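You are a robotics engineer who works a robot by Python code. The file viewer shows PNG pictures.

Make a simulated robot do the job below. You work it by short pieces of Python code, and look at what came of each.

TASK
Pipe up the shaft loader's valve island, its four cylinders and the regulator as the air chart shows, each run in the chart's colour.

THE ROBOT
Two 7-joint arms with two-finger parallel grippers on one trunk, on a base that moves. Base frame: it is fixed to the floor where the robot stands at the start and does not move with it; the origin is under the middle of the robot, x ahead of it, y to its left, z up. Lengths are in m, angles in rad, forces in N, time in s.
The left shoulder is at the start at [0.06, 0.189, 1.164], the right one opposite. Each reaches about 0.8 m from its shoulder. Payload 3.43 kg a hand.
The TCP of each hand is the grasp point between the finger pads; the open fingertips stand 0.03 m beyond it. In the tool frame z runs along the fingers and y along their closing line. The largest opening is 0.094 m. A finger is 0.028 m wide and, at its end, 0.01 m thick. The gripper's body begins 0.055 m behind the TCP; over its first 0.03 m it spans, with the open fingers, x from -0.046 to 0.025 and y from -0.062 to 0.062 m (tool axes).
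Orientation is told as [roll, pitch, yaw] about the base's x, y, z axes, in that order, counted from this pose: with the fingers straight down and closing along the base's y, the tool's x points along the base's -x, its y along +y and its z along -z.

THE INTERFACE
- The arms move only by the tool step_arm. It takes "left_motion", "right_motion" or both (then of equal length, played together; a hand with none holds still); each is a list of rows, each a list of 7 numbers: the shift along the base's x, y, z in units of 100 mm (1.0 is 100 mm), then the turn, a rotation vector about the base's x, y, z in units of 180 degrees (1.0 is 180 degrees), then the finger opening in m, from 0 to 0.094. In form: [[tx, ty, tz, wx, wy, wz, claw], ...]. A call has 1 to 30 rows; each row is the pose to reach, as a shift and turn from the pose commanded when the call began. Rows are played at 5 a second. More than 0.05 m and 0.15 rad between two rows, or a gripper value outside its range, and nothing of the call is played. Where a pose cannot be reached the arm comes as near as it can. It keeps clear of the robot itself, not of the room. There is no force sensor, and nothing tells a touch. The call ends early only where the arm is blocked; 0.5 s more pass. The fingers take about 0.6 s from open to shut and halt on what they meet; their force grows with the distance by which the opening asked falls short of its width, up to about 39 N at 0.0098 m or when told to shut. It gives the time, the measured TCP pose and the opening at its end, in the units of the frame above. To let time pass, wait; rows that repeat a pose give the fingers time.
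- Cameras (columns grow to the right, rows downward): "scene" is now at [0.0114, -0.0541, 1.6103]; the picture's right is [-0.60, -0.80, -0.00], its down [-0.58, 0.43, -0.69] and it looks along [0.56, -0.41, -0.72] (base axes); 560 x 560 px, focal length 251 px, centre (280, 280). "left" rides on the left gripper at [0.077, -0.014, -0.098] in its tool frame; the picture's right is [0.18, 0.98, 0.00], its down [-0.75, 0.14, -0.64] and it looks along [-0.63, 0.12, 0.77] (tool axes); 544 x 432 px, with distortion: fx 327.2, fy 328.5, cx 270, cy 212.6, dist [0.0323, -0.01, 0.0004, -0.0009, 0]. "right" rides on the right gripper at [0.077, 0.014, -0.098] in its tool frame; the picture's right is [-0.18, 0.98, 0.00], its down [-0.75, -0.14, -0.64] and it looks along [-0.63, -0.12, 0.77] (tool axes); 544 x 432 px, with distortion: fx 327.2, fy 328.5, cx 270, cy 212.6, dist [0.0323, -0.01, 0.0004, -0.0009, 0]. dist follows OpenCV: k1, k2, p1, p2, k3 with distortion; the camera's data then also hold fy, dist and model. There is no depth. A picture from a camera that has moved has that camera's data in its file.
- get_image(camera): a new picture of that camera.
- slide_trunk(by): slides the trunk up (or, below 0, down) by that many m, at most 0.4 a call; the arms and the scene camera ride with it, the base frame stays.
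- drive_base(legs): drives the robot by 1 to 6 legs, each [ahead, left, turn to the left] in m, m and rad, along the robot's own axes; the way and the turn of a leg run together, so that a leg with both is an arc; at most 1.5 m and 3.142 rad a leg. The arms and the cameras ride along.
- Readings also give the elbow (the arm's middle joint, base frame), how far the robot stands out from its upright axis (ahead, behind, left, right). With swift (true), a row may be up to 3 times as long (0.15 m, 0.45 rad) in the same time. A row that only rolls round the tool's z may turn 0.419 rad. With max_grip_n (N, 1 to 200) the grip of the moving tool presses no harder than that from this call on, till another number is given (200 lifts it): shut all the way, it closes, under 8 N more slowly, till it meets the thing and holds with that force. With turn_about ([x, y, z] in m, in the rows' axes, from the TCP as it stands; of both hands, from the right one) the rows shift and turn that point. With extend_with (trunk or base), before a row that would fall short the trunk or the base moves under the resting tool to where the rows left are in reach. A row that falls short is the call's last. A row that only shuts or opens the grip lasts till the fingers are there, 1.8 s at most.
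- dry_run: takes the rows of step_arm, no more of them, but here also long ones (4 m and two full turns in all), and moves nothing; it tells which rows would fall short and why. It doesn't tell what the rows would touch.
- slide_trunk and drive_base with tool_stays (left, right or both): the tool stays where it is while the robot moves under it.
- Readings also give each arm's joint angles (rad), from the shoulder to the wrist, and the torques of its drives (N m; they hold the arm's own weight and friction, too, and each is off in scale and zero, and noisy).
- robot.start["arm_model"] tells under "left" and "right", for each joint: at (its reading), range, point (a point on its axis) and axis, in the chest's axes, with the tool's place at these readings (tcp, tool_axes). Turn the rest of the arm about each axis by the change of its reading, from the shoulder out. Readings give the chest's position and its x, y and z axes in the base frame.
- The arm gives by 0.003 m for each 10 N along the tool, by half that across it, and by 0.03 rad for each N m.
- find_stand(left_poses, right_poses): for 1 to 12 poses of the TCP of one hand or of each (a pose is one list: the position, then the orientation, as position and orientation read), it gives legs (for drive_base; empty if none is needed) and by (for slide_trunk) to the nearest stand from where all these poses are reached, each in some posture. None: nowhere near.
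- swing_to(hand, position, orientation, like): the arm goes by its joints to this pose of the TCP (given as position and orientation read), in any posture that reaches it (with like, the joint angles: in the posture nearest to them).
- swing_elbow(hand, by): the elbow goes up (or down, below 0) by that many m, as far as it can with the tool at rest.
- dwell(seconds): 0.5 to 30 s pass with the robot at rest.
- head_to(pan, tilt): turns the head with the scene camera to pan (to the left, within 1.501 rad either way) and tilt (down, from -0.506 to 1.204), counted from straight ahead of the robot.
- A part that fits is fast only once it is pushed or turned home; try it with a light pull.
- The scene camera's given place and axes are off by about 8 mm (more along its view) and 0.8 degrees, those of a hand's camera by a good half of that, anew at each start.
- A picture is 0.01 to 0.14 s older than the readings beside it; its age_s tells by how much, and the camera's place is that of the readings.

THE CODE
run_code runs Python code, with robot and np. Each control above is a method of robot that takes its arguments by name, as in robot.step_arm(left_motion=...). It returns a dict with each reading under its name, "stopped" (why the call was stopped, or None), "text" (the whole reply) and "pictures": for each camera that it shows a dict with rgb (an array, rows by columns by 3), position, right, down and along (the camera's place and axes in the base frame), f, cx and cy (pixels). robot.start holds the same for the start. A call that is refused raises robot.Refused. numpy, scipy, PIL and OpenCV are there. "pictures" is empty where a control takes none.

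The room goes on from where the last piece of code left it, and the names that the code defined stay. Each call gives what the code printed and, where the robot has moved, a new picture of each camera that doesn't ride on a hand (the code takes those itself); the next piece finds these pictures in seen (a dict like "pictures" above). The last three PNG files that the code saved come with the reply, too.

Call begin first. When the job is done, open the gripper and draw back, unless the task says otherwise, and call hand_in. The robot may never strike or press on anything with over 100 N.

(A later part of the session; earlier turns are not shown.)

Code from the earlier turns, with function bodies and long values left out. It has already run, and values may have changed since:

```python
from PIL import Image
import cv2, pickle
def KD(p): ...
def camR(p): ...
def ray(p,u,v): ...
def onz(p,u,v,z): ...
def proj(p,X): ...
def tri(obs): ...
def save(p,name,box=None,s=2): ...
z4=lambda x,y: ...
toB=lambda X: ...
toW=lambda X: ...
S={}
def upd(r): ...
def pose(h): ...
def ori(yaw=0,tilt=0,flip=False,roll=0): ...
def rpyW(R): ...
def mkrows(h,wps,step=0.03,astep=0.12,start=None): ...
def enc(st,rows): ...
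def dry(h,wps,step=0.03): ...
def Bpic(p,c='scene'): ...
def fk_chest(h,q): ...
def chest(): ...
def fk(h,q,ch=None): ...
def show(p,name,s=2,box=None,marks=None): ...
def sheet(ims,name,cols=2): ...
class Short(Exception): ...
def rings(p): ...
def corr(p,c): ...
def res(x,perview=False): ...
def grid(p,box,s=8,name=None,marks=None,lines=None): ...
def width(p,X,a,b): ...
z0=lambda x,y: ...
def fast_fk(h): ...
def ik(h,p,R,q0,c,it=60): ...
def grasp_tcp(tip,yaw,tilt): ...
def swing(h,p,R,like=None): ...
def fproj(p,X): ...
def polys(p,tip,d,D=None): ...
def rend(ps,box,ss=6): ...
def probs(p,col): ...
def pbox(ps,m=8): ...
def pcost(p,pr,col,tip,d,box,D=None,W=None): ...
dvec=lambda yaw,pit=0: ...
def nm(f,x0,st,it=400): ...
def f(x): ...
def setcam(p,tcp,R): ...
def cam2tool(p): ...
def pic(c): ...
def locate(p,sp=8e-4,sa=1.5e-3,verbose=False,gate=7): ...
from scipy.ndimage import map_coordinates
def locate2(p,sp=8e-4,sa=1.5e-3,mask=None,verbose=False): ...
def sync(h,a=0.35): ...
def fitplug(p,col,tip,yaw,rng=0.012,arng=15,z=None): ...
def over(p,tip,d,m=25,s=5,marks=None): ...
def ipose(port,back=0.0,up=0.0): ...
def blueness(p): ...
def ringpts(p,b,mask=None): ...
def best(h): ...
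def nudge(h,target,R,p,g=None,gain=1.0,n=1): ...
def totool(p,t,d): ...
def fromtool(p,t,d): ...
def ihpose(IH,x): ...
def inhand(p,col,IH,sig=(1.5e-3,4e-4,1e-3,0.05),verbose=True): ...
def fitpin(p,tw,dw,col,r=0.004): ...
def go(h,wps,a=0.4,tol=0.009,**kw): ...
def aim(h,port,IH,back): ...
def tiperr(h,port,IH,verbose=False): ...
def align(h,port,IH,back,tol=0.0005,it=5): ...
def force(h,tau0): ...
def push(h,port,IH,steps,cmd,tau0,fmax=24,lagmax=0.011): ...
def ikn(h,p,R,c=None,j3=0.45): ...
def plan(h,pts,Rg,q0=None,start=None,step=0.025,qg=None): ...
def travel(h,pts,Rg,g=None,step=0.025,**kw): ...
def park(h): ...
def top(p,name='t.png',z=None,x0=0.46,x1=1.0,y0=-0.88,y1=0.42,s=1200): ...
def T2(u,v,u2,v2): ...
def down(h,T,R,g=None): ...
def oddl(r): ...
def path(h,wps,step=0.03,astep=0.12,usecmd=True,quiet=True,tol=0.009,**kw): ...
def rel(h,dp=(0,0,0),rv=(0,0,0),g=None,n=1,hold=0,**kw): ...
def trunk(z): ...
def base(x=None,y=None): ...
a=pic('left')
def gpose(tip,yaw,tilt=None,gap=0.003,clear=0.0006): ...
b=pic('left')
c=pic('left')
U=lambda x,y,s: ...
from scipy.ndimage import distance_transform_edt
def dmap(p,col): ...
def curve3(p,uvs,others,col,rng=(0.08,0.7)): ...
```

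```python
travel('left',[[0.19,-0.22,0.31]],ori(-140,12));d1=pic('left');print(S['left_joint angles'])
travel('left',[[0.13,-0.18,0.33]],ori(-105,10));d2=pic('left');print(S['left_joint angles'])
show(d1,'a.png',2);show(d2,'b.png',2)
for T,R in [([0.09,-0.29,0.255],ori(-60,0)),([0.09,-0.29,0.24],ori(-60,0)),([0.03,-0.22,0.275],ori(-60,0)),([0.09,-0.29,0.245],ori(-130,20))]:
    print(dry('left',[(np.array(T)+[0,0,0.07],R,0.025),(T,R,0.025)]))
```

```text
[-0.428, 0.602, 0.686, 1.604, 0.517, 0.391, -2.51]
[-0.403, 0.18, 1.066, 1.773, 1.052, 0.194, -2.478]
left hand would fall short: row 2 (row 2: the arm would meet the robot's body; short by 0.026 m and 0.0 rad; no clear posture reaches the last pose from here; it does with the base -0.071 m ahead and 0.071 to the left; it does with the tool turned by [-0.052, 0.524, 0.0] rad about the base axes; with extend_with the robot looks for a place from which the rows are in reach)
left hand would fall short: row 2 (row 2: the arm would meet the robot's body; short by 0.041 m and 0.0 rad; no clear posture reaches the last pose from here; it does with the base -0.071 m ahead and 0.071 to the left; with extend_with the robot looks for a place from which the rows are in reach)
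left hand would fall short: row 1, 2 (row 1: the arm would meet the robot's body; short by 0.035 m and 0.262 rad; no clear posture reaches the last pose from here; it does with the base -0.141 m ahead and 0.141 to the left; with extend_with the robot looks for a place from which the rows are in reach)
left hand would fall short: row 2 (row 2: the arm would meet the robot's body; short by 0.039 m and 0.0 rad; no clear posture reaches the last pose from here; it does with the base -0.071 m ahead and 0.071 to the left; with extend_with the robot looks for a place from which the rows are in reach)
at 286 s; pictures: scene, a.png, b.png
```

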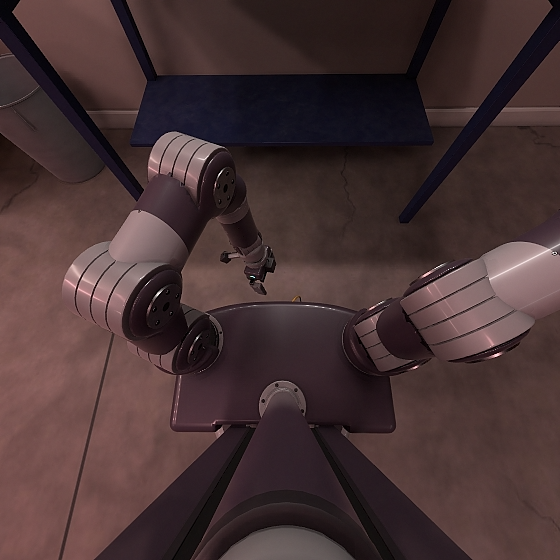

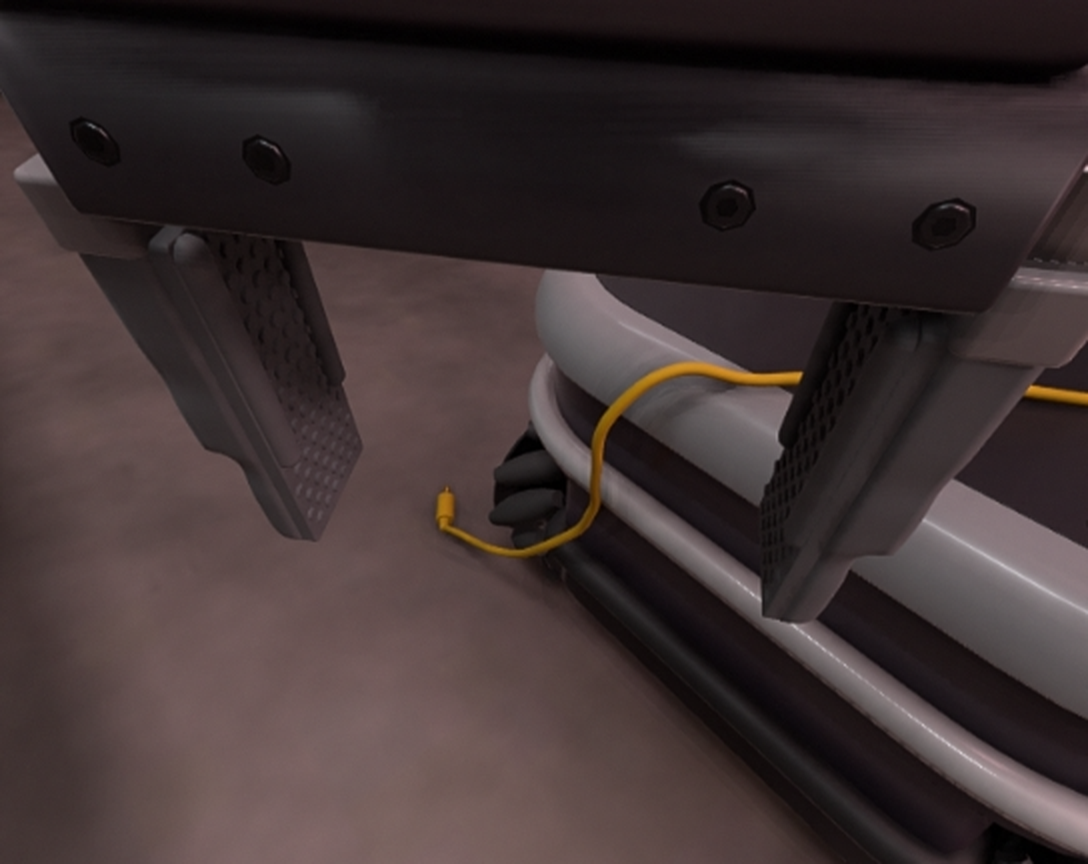

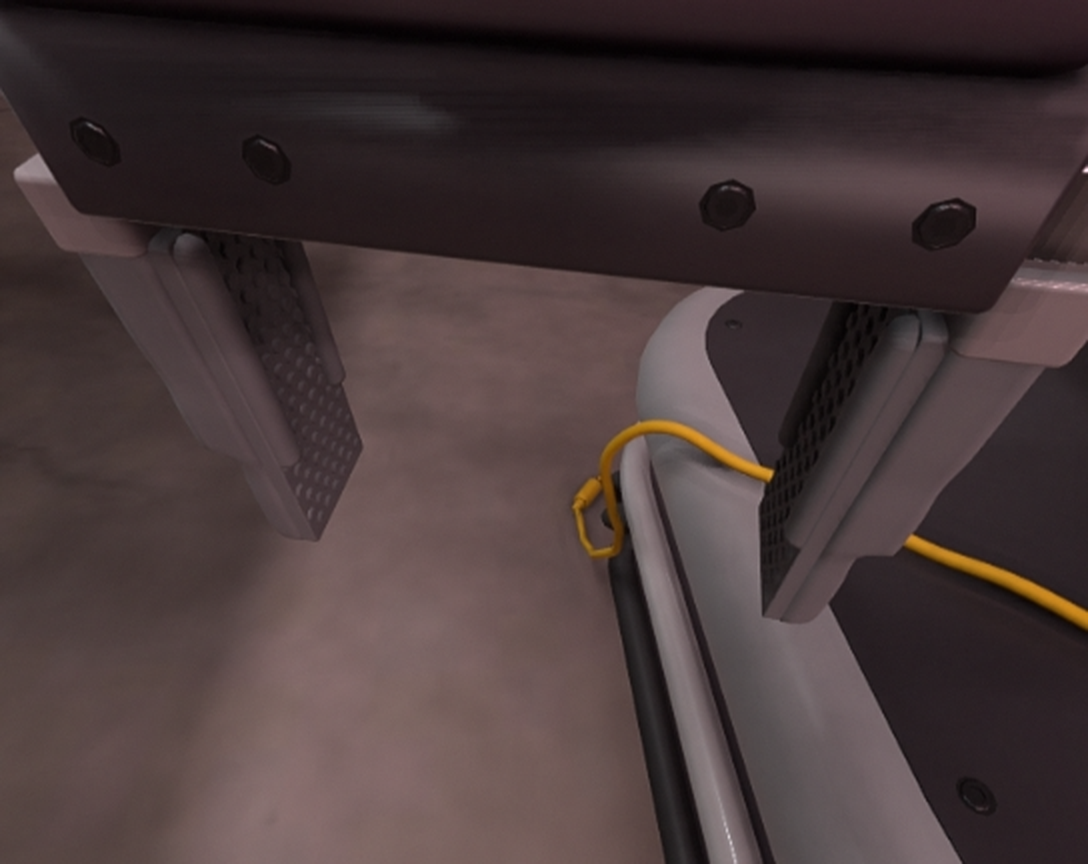

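```python
curve3(d1,[U(x,y,2) for x,y in [(470,540),(510,552),(560,538),(590,512),(596,475),(600,435),(620,403),(650,380),(690,368),(740,378),(790,379)]],[d2,a,c],'y',(0.12,0.6))
print(chest()[0])
def frame(z,y):
    z=np.array(z,float);z/=np.linalg.norm(z);y=np.array(y,float);y-=z*(y@z);y/=np.linalg.norm(y);return np.c_[np.cross(y,z),y,z]
for T in ([0.10,-0.29,0.24],[0.11,-0.29,0.24],[0.12,-0.29,0.22],[0.07,-0.27,0.27]):
  for R in (ori(-90,0),ori(-150,0)):
    print(T,dry('left',[([0.16,-0.25,0.33],R,0.02),(T,R,0.02)])[:110])
```

```text
[308. 162.] [ 0.0776 -0.4234  0.0359] 0.0
[288. 156.] [ 0.0804 -0.3727  0.0696] 0.0
[264. 162.] [ 0.075  -0.3333  0.1121] 0.0
[248. 176.] [ 0.077  -0.3108  0.1513] 0.0
[246. 194.] [ 0.0871 -0.3004  0.1889] 0.0
[244. 214.] [ 0.0934 -0.2949  0.2183] 0.0
[234. 230.] [ 0.0884 -0.2907  0.2349] 9.0
[218. 242.] [ 0.0812 -0.2832  0.2471] 10.0
[198. 248.] [ 0.0812 -0.2661  0.2612] 10.0
[174. 242.] [ 0.0628 -0.2561  0.2551] 10.0
[148. 242.] [ 0.0462 -0.2453  0.254 ] 10.0
[-0.1568 -0.2369  0.6212]
[0.1, -0.29, 0.24] left hand would fall short: row 2 (row 2: the arm would meet the robot's body; short by 0.053 m and 0.0 rad; n
[0.1, -0.29, 0.24] left hand would fall short: row 2 (row 2: the arm would meet the robot's body; short by 0.033 m and 0.0 rad; n
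[0.11, -0.29, 0.24] left hand would fall short: row 2 (row 2: the arm would meet the robot's body; short by 0.053 m and 0.0 rad; n
[0.11, -0.29, 0.24] left hand would fall short: row 2 (row 2: the arm would meet the robot's body; short by 0.015 m and 0.0 rad; n
[0.12, -0.29, 0.22] left hand would fall short: row 2 (row 2: the arm would meet the robot's body; short by 0.052 m and 0.0 rad; n
[0.12, -0.29, 0.22] every row is in reach
[0.07, -0.27, 0.27] left hand would fall short: row 2 (row 2: the arm would meet the robot's body; short by 0.02 m and 0.0 rad; no
[0.07, -0.27, 0.27] left hand would fall short: row 2 (row 2: the arm would meet the robot's body; short by 0.018 m and 0.0 rad; n
at 286 s; pictures: scene
```

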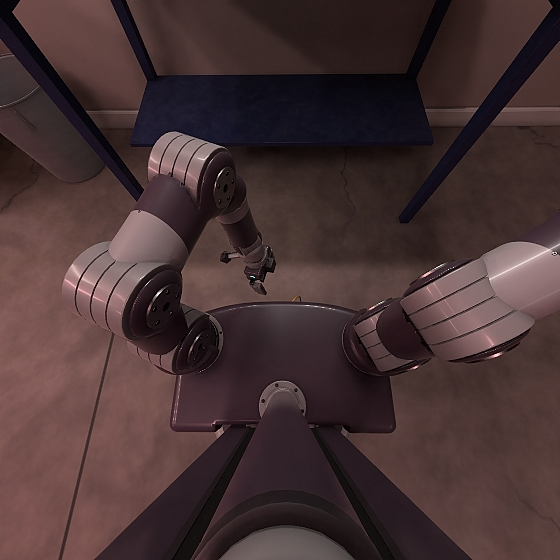

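```python
for yw,tl in [(-178,0),(-178,20),(-178,35),(-170,20)]:
    R=ori(yw,tl)
    for zc in(0.205,0.22):
        for xc in (0.07,0.076,0.082,0.088,0.094,0.1):
            T=np.array([xc,-0.297,zc])-R@[-0.014,0,0.03]
            t_=dry('left',[([0.18,-0.28,0.3],ori(-150,10),0.03),(T+[0.04,0,0.0],R,0.03),(T,R,0.03)])
            if 'every' in t_: break
        print(yw,tl,zc,xc,t_[:130])
```

```text
-178 0 0.205 0.082 every row is in reach
-178 0 0.22 0.082 every row is in reach
-178 20 0.205 0.082 every row is in reach
-178 20 0.22 0.082 every row is in reach
-178 35 0.205 0.082 every row is in reach
-178 35 0.22 0.082 every row is in reach
-170 20 0.205 0.088 every row is in reach
-170 20 0.22 0.088 every row is in reach
at 286 s; pictures: scene
```

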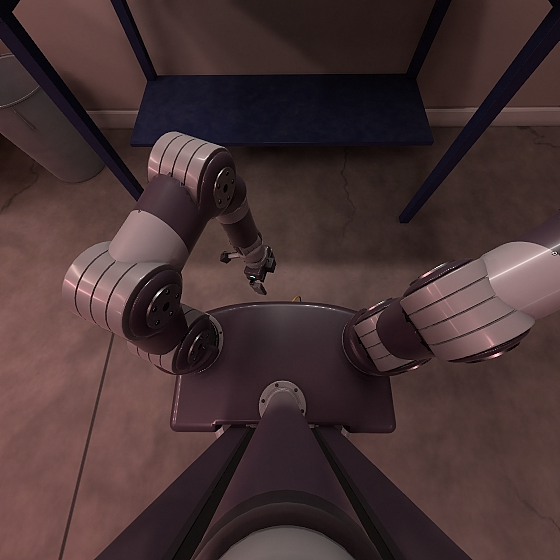

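```python
R=ori(-179,5);T=np.array([0.082,-0.293,0.197])-R@[-0.014,0,0.03]
go('left',[([0.18,-0.26,0.31],ori(-145,10),0.045),(T+[0.035,0,0.0],R,0.045)],step=0.02,quiet=False);print(S['left_joint angles'])
e1=pic('left');mk=fproj(e1,np.array([[0.0871,-0.3004,0.1889],[0.0934,-0.2949,0.2183],[0.0884,-0.2907,0.2349]]))
show(e1,'a.png',2,marks=mk);print(dry('left',[(T,R,0.045)]))
```

```text
left at [ 0.1335 -0.2939  0.2261] err mm [-0.  -1.2  0.4] deg [0.1 0.2 0.1] gap 0.0451
[-0.782, 0.895, 0.675, 1.447, 0.337, 0.197, -2.677]
every row is in reach
at 289 s; pictures: scene, a.png
```

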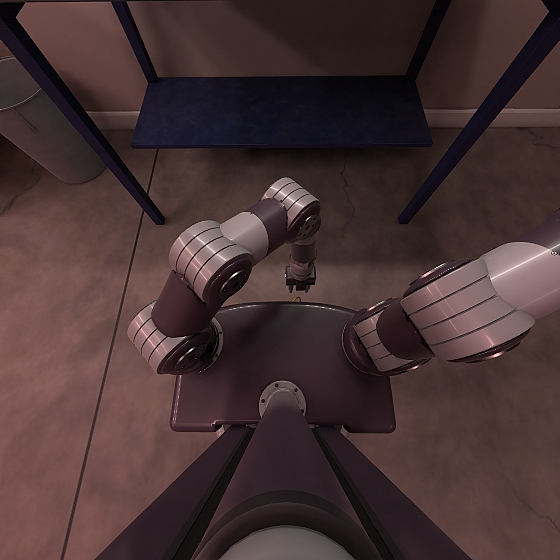

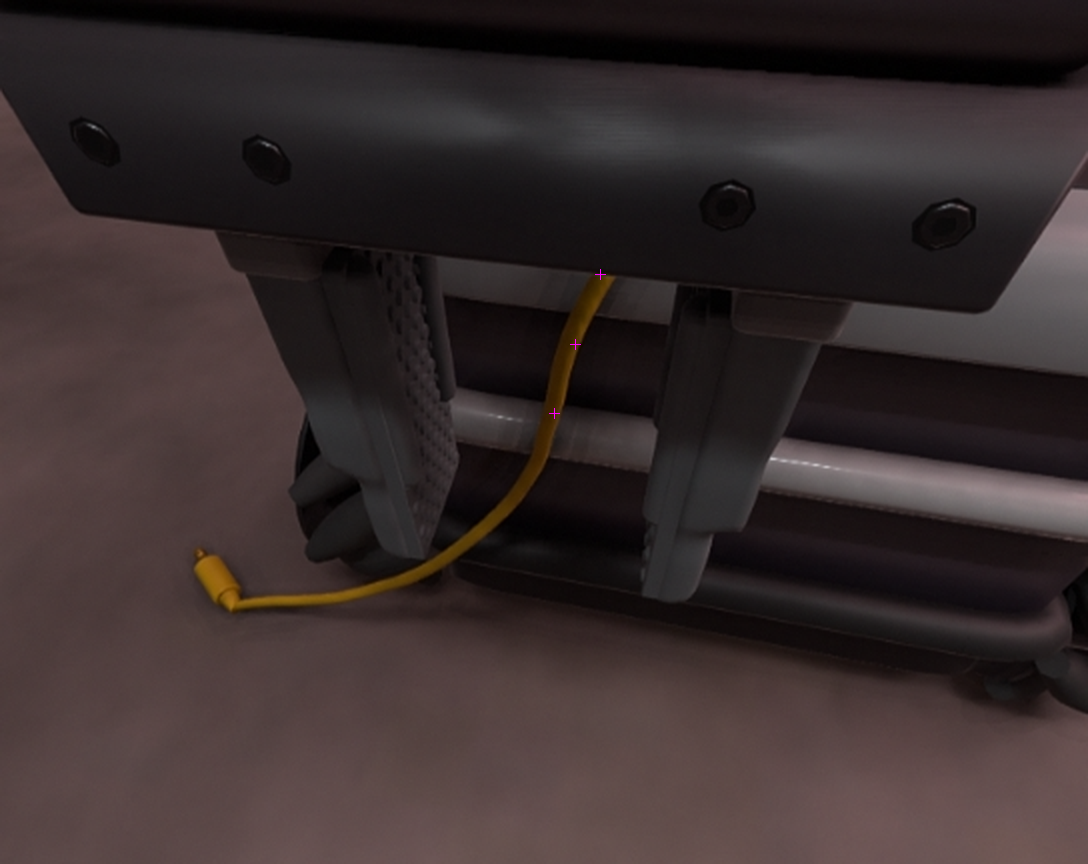

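```python
go('left',[(T,R,0.045)],step=0.01,quiet=False)
rel('left',g=0.0);print(S['left_finger_gap']);e2=pic('left')
assert S['left_finger_gap']>0.002
go('left',[(T+[0.06,0,0.04],R),([0.30,-0.27,0.27],ori(-165,0))],step=0.015,quiet=False);print(S['left_joint angles'],S['left_finger_gap'])
sheet([show(e2,None,1.4),show(pic('left'),None,1.4)],'a.png')
```

```text
left at [ 0.0987 -0.2918  0.2249] err mm [ 0.1  0.9 -0.8] deg [-0.1  0.2  0.2] gap 0.0451
0.0079
left at [ 0.3013 -0.2689  0.2697] err mm [ 1.3  1.1 -0.3] deg [-0.   0.1 -0.1] gap 0.0079
[-0.511, 1.021, 0.426, 1.199, 0.002, 0.492, -2.374] 0.0079
at 295 s; pictures: scene, a.png
```

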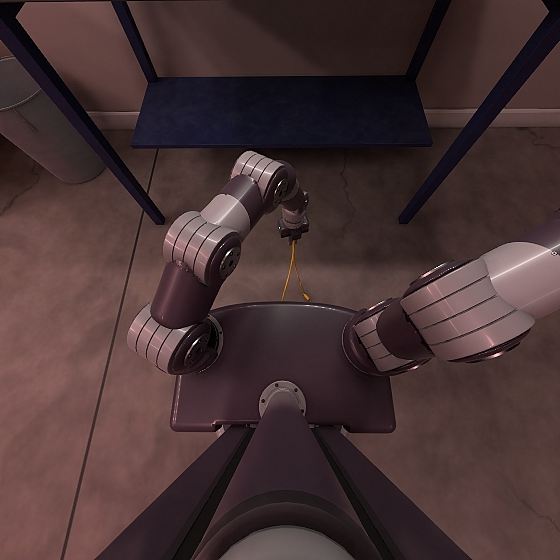

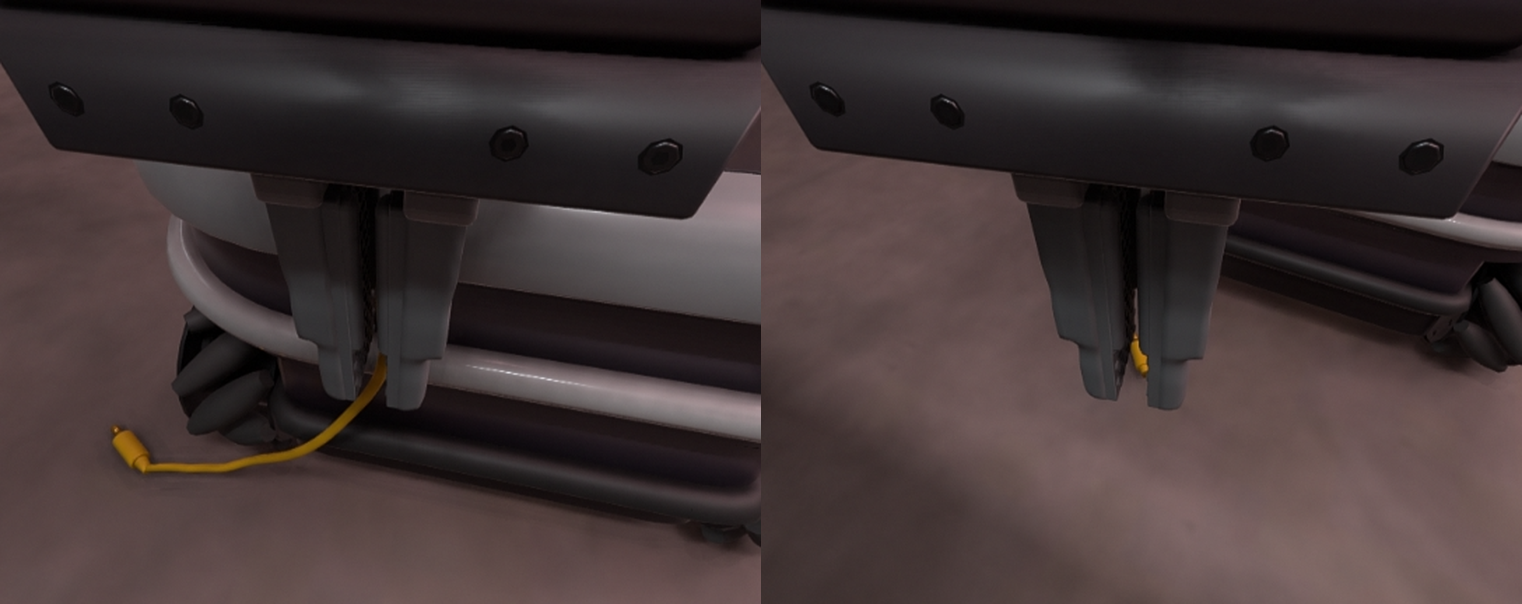

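```python
travel('left',[[0.36,-0.27,0.36],[0.38,-0.36,0.47]],ori(-100,10),step=0.015);upd(robot.dwell(seconds=3));print(S['left_joint angles'],S['left_finger_gap'])
a=pic('scene')
```

```text
Traceback (most recent call last):
  File "code59", line 2, in <module>
    travel('left',[[0.36,-0.27,0.36],[0.38,-0.36,0.47]],ori(-100,10),step=0.015);upd(robot.dwell(seconds=3));print(S['left_joint angles'],S['left_finger_gap'])
    ~~~~~~^^^^^^^^^^^^^^^^^^^^^^^^^^^^^^^^^^^^^^^^^^^^^^^^^^^^^^^^^^^^^^^^^^^^^^
  File "code35", line 20, in travel
    w,Q,ok=plan(h,pts,Rg,step=step,**kw)
           ~~~~^^^^^^^^^^^^^^^^^^^^^^^^^
  File "code35", line 8, in plan
    if not ok: raise Short(f'goal not reachable {qg}')
               ^^^^^^^^^^^^^^^^^^^^^^^^^^^^^^^^^^^^^^^
Short: goal not reachable [-0.5271  1.205  -0.389   1.2817  0.197   0.9599 -1.3219]
at 295 s; pictures: none, as the robot has not moved
```

```python
travel('left',[[0.34,-0.27,0.36],[0.35,-0.38,0.46]],ori(-75,25),step=0.015);upd(robot.dwell(seconds=3));print(S['left_joint angles'],S['left_finger_gap'])
a=pic('scene')
```

```text
[-0.534, 0.766, 0.272, 1.234, 0.541, 0.618, -1.189] 0.0079
at 302 s; pictures: scene
```

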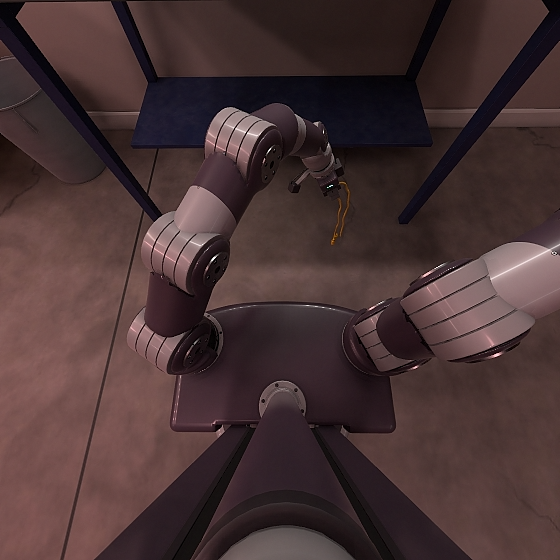

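```python
ims=[]
for ph in np.radians([20,40,60,86]):
    go('left',[([0.33,-0.40+0.40*np.sin(ph),0.03+0.40*np.cos(ph)],ori(-80,max(0,25-ph*25)))],step=0.015)
    ims.append(show(pic('scene'),None,3,(190,150,400,310)))
print(S['left_joint angles'])
rel('left',g=0.05);upd(robot.dwell(seconds=1));ims.append(show(pic('scene'),None,3,(190,150,400,310)))
rel('left',(0,0.02,0.1),n=5);ims.append(show(pic('scene'),None,3,(190,150,400,310)))
sheet(ims,'a.png',2)
```

```text
[0.101, 1.805, 0.239, 0.639, 0.0, 0.459, -1.501]
at 319 s; pictures: scene, a.png
```

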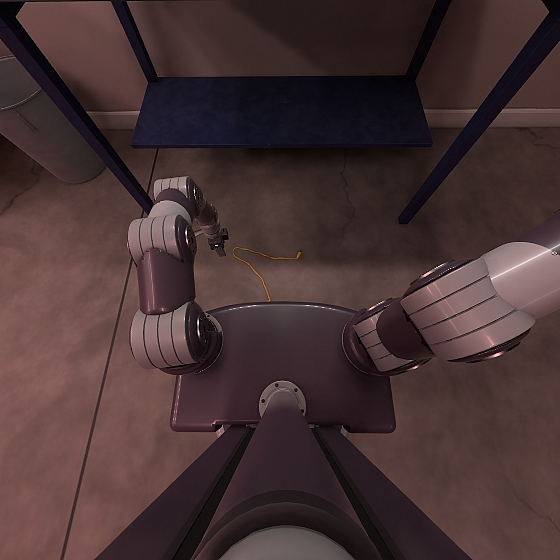

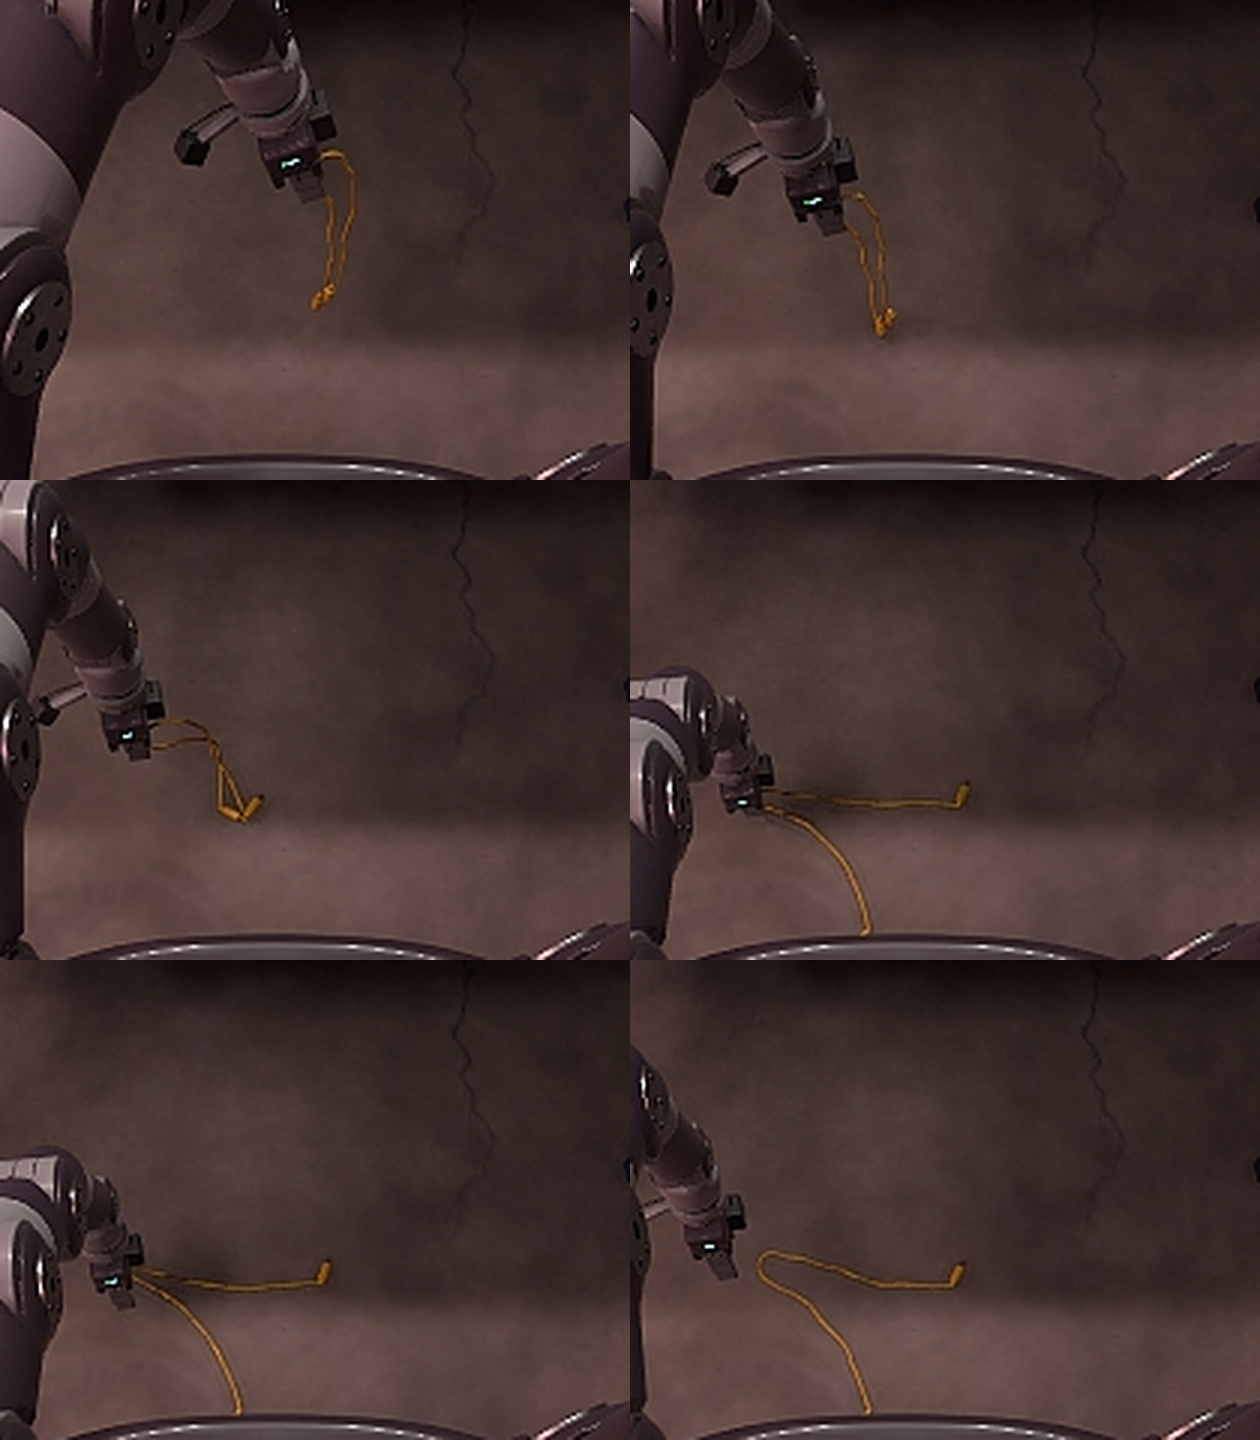

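```python
base(x=chest()[0][0]-0.17)
travel('left',[[0.12,0.15,0.3]],ori(0,0))
sc=pic('scene')
def topf(p,z=0.007,x1=0.5,y1=0.2,s=1500,W=1200,H=800):
    Y,X=np.meshgrid(y1-np.arange(W)/s,x1-np.arange(H)/s);uv=fproj(p,np.c_[X.ravel(),Y.ravel(),np.full(X.size,z)]).reshape(H,W,2).astype(np.float32)
    return Image.fromarray(np.clip(cv2.remap(p['rgb'],uv[...,0],uv[...,1],cv2.INTER_CUBIC)*1.8,0,255).astype(np.uint8))
topf(sc).save('a.png')
```

```text
base [-0.326  -0.2351  0.6293] 0.18 None
at 323 s; pictures: scene, a.png
```

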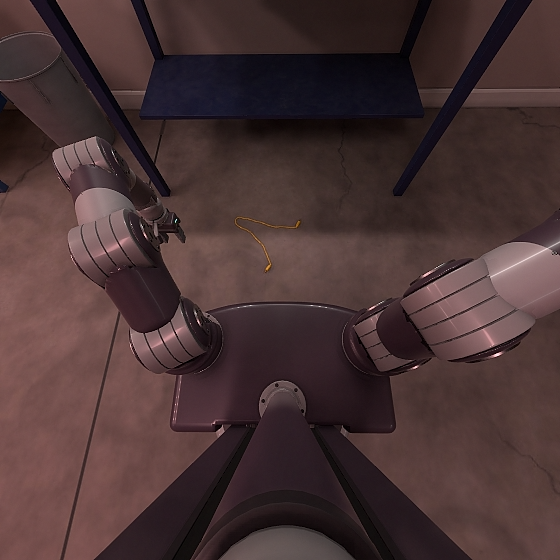

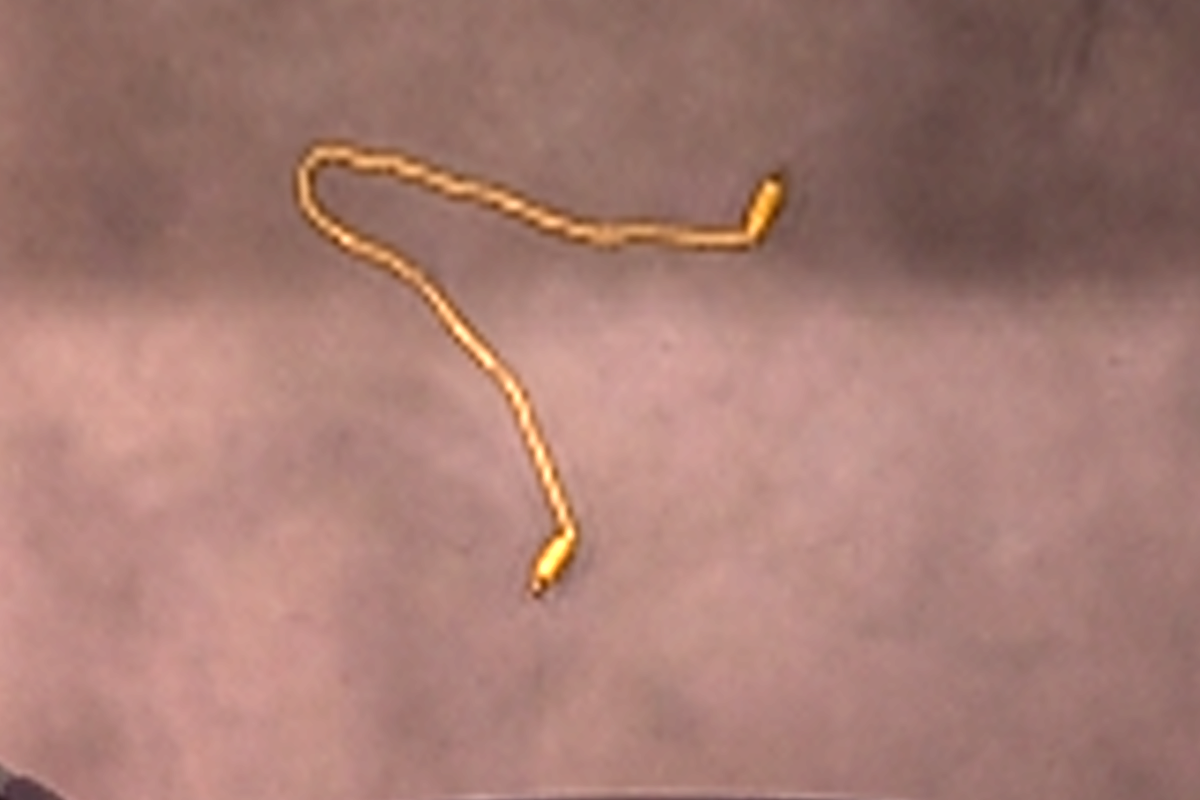

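```python
A=(np.array([0.389,-0.321,0.0069]),-22);Bq=(np.array([0.102,-0.156,0.0069]),148)
for c in [(-0.326,-0.235,0.5),(-0.25,-0.1,0.52),(-0.25,-0.15,0.55),(-0.22,-0.1,0.58),(-0.15,-0.3,0.52),(-0.1,-0.35,0.52)]:
    print(c)
    for hh in('left','right'):
        for nm_,pl_ in(('A',A),('B',Bq)):
            q,ok=ikn(hh,*gpose(*pl_),np.array(c))
            if ok: print('   ',hh,nm_,q.round(2))
```

```text
(-0.326, -0.235, 0.5)
(-0.25, -0.1, 0.52)
    right A [-0.02  1.55  0.44  0.57 -0.57  0.28  0.93]
    right B [-0.17  1.34  0.53  1.01  0.46  0.6  -2.83]
(-0.25, -0.15, 0.55)
    right A [-0.13  1.77  0.26  0.46 -0.54  0.36  1.  ]
    right B [-0.29  1.5   0.47  0.85  0.49  0.64 -2.73]
(-0.22, -0.1, 0.58)
    right A [-0.03  1.74  0.46  0.36 -0.6   0.26  0.97]
    right B [-0.19  1.52  0.55  0.87  0.51  0.55 -2.88]
(-0.15, -0.3, 0.52)
    left A [-0.42  1.33  0.6   0.91  0.19 -0.08 -0.15]
    right A [-0.52  1.33  0.76  0.6  -0.97  0.36  1.8 ]
    right B [-0.74  1.3   0.64  0.92  0.8   0.53 -2.58]
(-0.1, -0.35, 0.52)
    left A [-0.35  1.18  0.77  1.1  -0.04 -0.29  0.01]
    right A [-0.68  1.28  0.81  0.64 -1.01  0.4   2.01]
    right B [-0.92  1.29  0.68  0.87  0.87  0.51 -2.47]
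at 323 s; pictures: none, as the robot has not moved
```

```python
travel('left',[[0.05,0.12,0.42]],ori(10,0),g=0.05)
trunk(0.53);base(x=-0.20,y=-0.25)
def hover(h,col,tip,yaw,via=None,up=0.05,g=0.05,tilt=None,rng=0.012,arng=15):
    T,R=gpose(tip,yaw,tilt);z=tip[2]
    travel(h,[*(via or []),T+[0,0,up]],R,g=g)
    p=best(h);t,y,sc=fitplug(p,col,tip,yaw,rng=rng,arng=arng,z=z);print('hover',t,round(y,1),round(sc,2),S[h+'_joint angles'])
    sheet([show(p,None,1.3),over(p,t,dvec(np.radians(y)),s=4)],'a.png');return t,y,p
print(pose('right')[0])
t,y,pB=hover('right','y',*Bq,via=[[0.12,-0.55,0.32],[0.17,-0.3,0.2]])
```

```text
base [-0.1999 -0.2509  0.5316] 0.29 None
[ 0.0074 -0.7358  0.3324]
hover [ 0.1029 -0.1527  0.0069] 145.1 0.99 [-0.567, 1.04, 1.026, 0.639, 0.564, 0.689, -2.498]
at 337 s; pictures: scene, a.png
```

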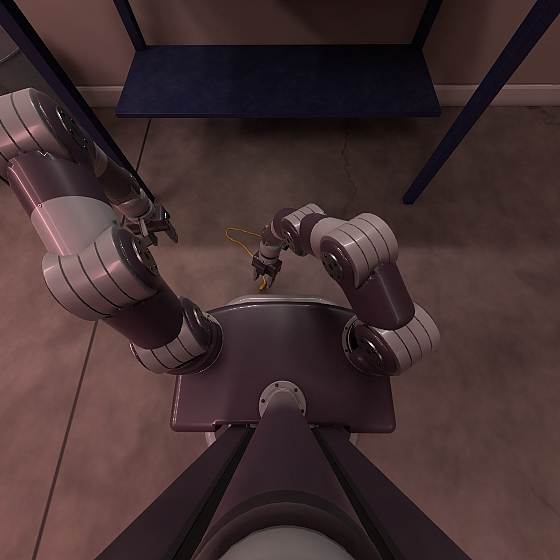

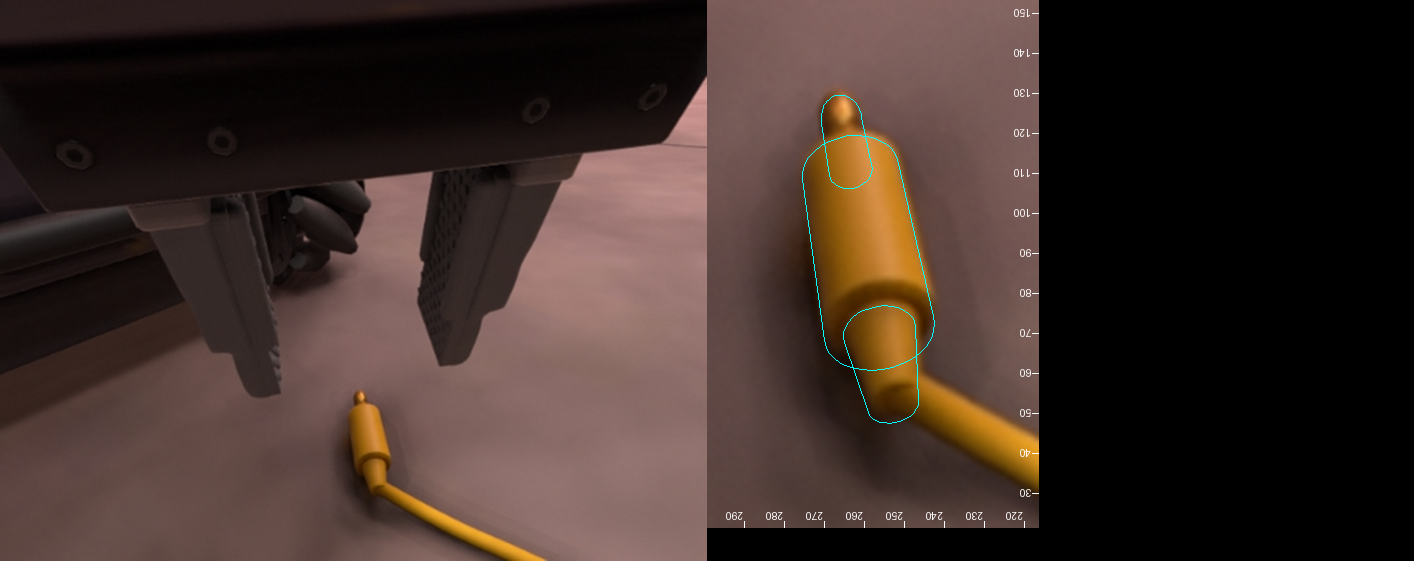

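```python
def fitmulti(ps_,col,t,y):
    prs=[probs(p,col) for p in ps_];bx=[pbox(polys(p,t,dvec(np.radians(y))),25) for p in ps_]
    f=lambda x:sum(pcost(p,pr,col,x[:3],dvec(x[3],x[4]),b) for p,pr,b in zip(ps_,prs,bx))
    x=[*t,np.radians(y),0]
    for i in range(3): x,c=nm(f,x,[.002,.002,.002,.03,.03],400)
    return x[:3],np.degrees(x[3]),np.degrees(x[4])
T,R=gpose(t,y)
travel('right',[[0.135,-0.21,0.085]],ori(100,15),g=0.07);p2=pic('right')
t,y,pt=fitmulti([pB,p2],'y',t,y);print(t,y,pt)
sheet([over(p,t,dvec(np.radians(y),np.radians(pt)),s=5) for p in(pB,p2)],'a.png')
```

```text
[ 0.1041 -0.1542  0.0092] 145.58146427993282 1.0184836918822706
at 339 s; pictures: scene, a.png
```

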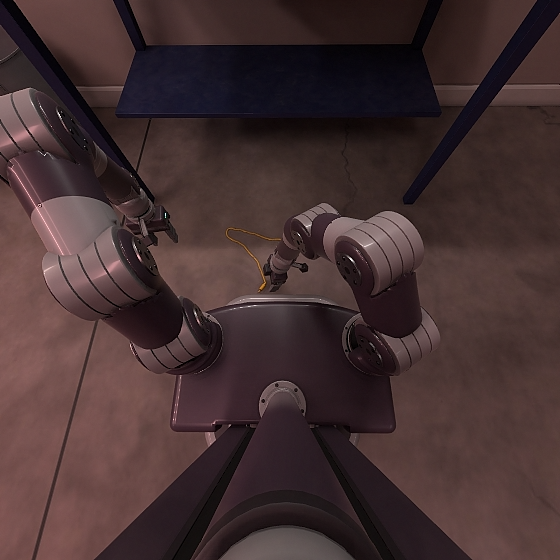

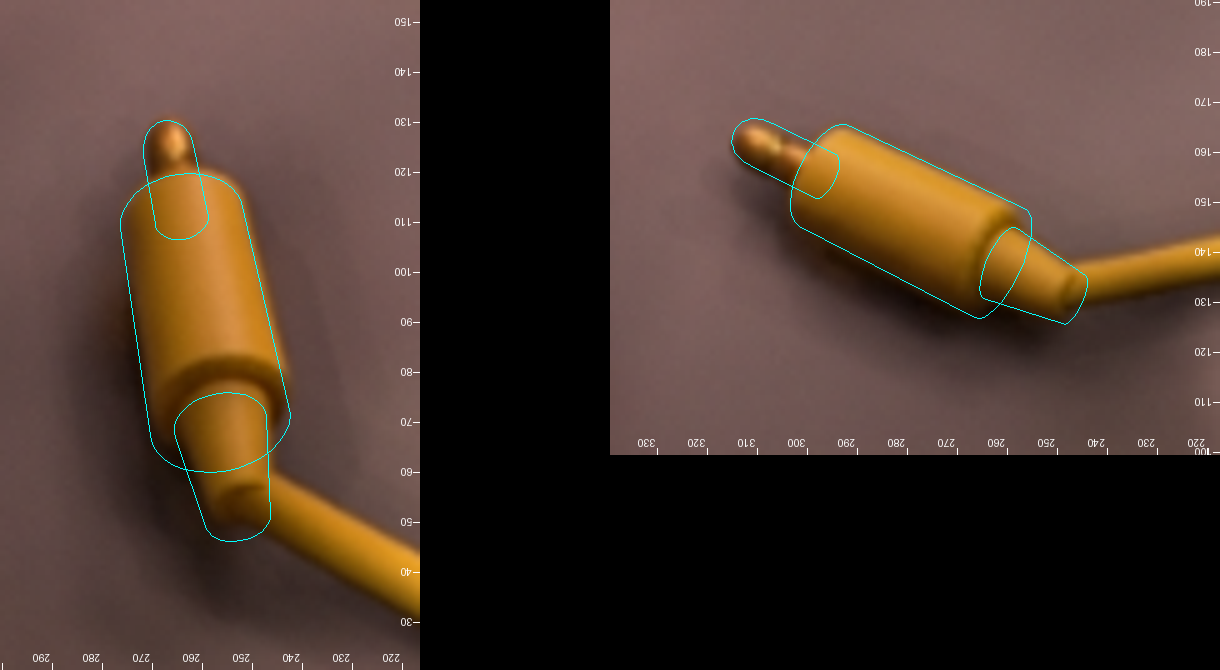

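```python
_probs=probs
def probs(p,col):
    c,b=_probs(p,col)
    im=p['rgb'].astype(float);R_,G_,B_=im.transpose(2,0,1)
    sg=lambda x,a,b:np.clip((x-a)/(b-a),0,1)
    b=b*sg(np.minimum(R_,1.6*G_)-B_,14,34)
    if col=='y': c=c*sg(np.minimum(R_,G_)-B_,10,30)
    return c,b
t,y,pt=fitmulti([pB,p2],'y',t,y);print(t,y,pt)
HELD={}
def grasp(h,col,t,y,tilt=None,g=0.028,lift=0.03,minsc=0.8):
    z=t[2];T,R=gpose(t,y,tilt)
    go(h,[(T+[0,0,0.022],R,g)],step=0.02)
    for up in (0.002,0.0,None):
        p=best(h);t,y,sc=fitplug(p,col,t,y,rng=0,arng=0,z=z);T,R=gpose(t,y,tilt);e=p['tcp']-T
        print('  fit',t,round(y,1),round(sc,2),'hand-goal mm',np.round(e*1e3,1))
        if sc<minsc:
            sheet([show(p,None,1.3),over(p,t,dvec(np.radians(y)),s=4)],'a.png');raise Short('poor fit')
        if up is None or (up==0 and abs(e[2])<0.0007 and np.linalg.norm(e)<0.0013): break
        nudge(h,T+[0,0,up],R,p,n=3 if up else 1)
    ti,di=totool(p,t,dvec(np.radians(y)));lat=ti[1]-0.034*di[1]
    di=di*[1,0,1];di/=np.linalg.norm(di);HELD[h]=(ti*[1,0,1],di)
    rel(h,g=0.0);gap=S[h+'_finger_gap'];p1=best(h)
    if lift: rel(h,(0,0,lift),n=3)
    p2=best(h);print('  gap',gap,S[h+'_finger_gap'],'IH',HELD[h][0]*1e3,'lat',round(lat*1e3,1))
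    sheet([over(p,t,dvec(np.radians(y)),s=4,m=18),over(p1,*fromtool(p1,*HELD[h]),s=4,m=18),over(p2,*fromtool(p2,*HELD[h]),s=4,m=18)],'b.png',3)
    if not 0.010<S[h+'_finger_gap']<0.0145: raise Short('bad gap')
    return p2
T,R=gpose(t,y);travel('right',[T+[0,0,0.04]],R,g=0.04)
pR=grasp('right','y',t,y)
```

```text
[ 0.1034 -0.1536  0.0088] 146.2125466038549 1.116280559168065
  fit [ 0.1034 -0.1536  0.0088] 146.0 0.96 hand-goal mm [-0.3 -0.4 22.5]
  fit [ 0.1057 -0.1549  0.0088] 145.7 0.91 hand-goal mm [-1.9  2.7 -0.4]
  fit [ 0.1044 -0.1547  0.0088] 145.8 0.93 hand-goal mm [ 1.3 -0.7  1.4]
  gap 0.0124 0.0124 IH [-29.3788   0.      42.1177] lat 0.0
at 345 s; pictures: scene, b.png
```

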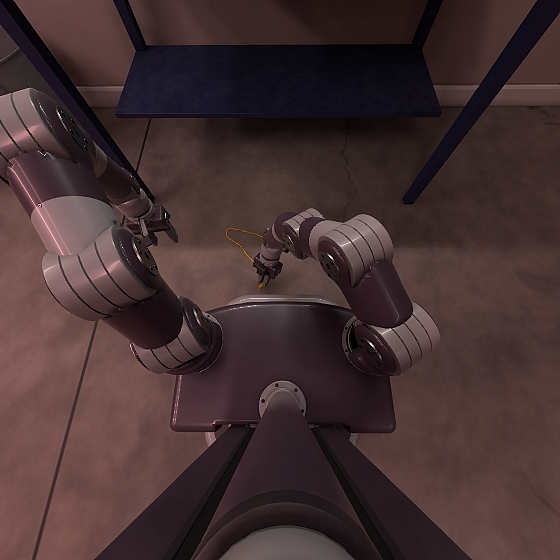

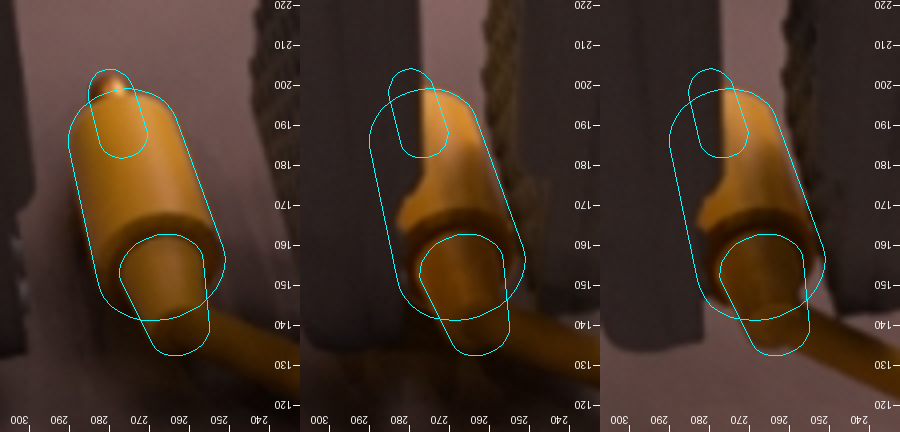

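```python
travel('right',[[0.15,-0.25,0.13],[0.17,-0.52,0.2]],ori(20,12),step=0.015);print(S['right_joint angles'],S['right_finger_gap'])
sc=pic('scene');topf(sc).save('a.png')
```

```text
[0.344, 0.194, 1.358, 1.36, 1.072, 0.148, -1.742] 0.0124
at 351 s; pictures: scene, a.png
```

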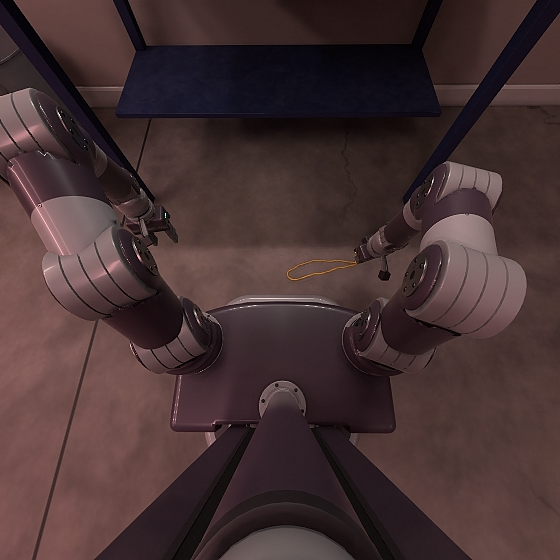

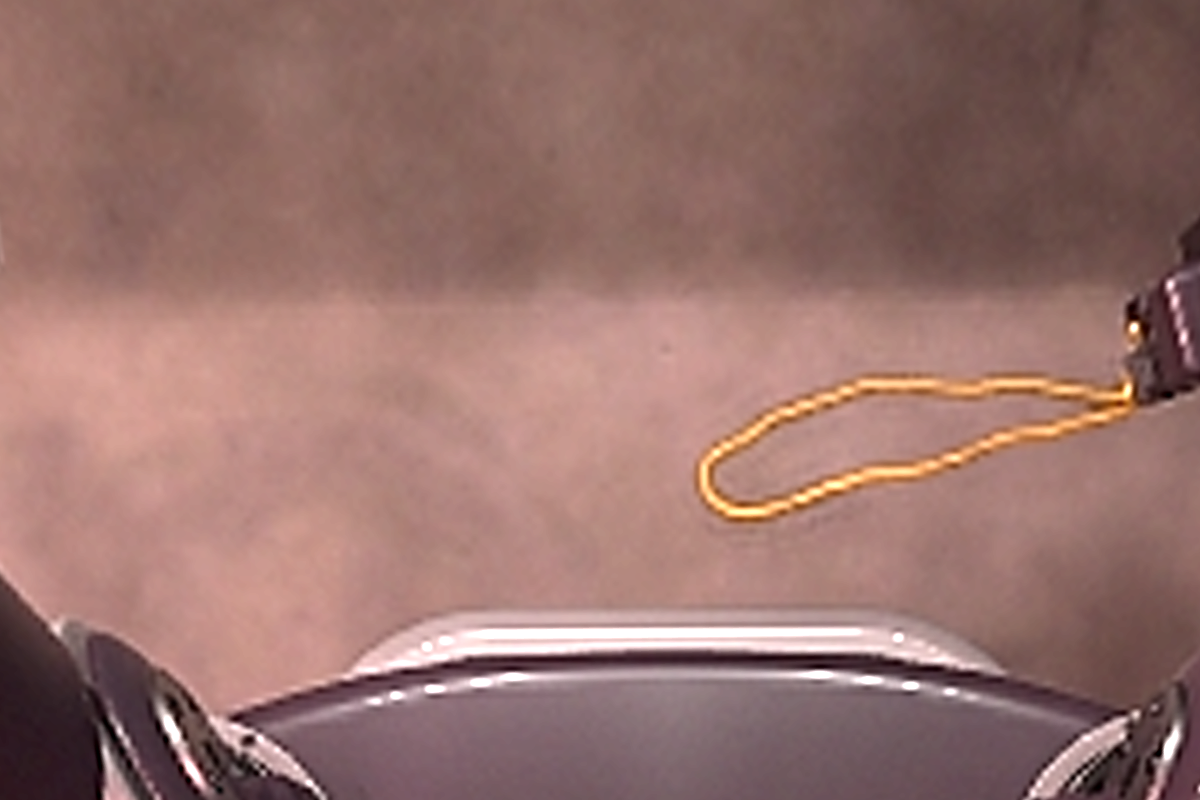

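```python
travel('left',[[0.2,-0.05,0.25],[0.2,-0.25,0.2]],ori(-88,22),g=0.094);a=pic('left');print(S['left_joint angles'])
sheet([show(a,None,1.5),show(pic('right'),None,1.5)],'a.png')
```

```text
[-0.326, 0.431, 1.211, 1.112, 1.0, 0.431, -2.147]
at 355 s; pictures: scene, a.png
```

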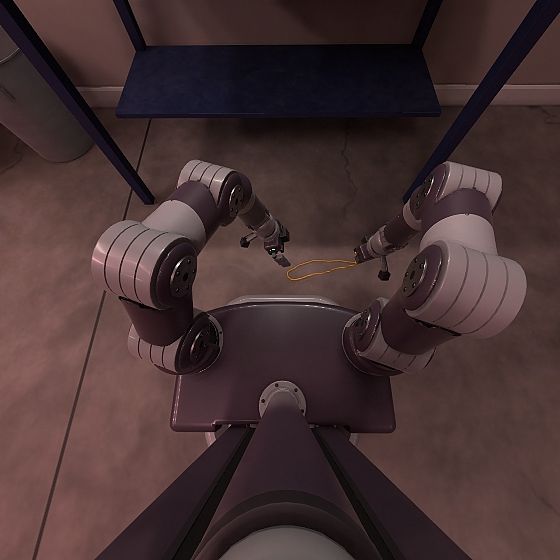

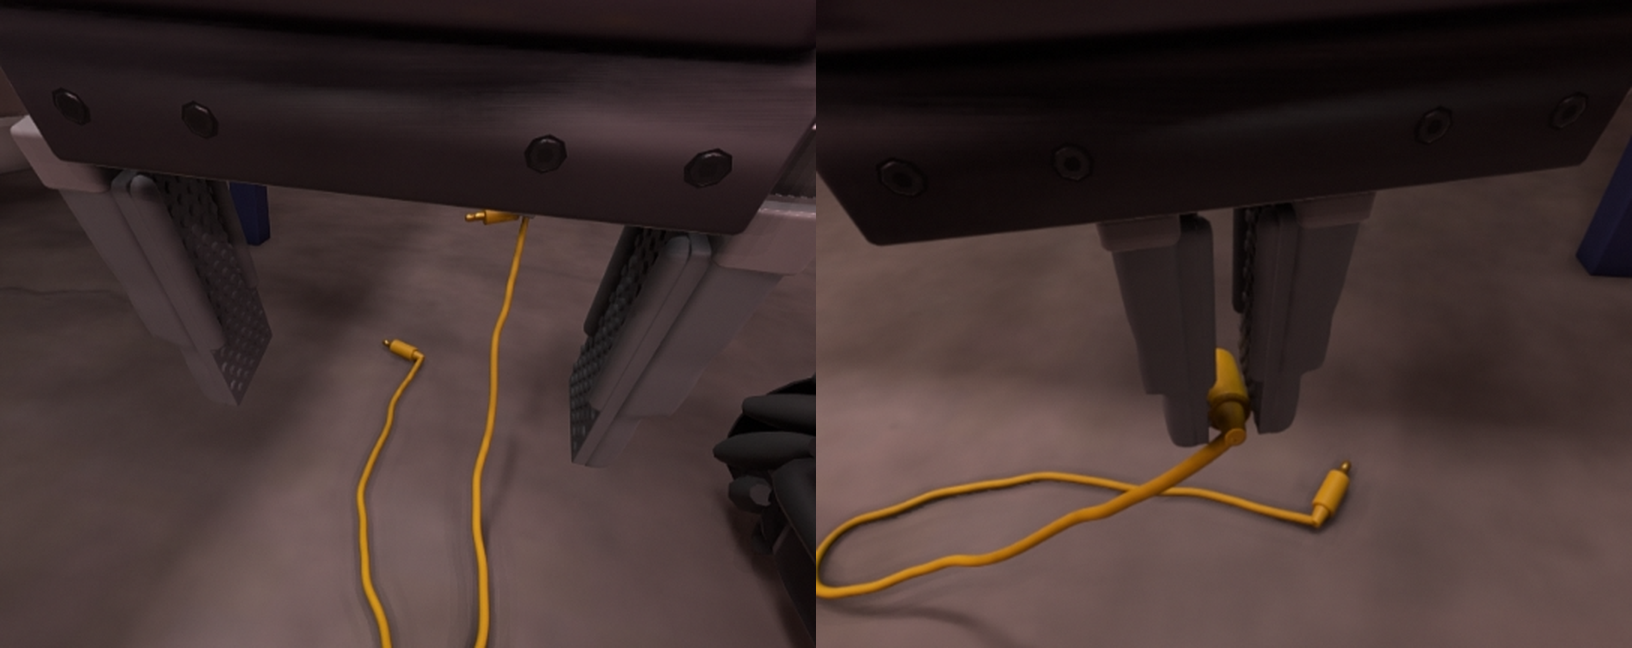

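```python
travel('left',[[0.19,-0.38,0.23]],ori(-85,25),g=0.094);a=pic('left');b=pic('right');print(S['left_joint angles'])
tw,dw=fromtool(b,*HELD['right'])
sheet([over(a,tw,dw,s=7),over(b,tw,dw,s=6)],'a.png')
```

```text
[-0.623, 0.543, 1.011, 1.101, 1.058, 0.377, -1.84]
at 357 s; pictures: scene, a.png
```

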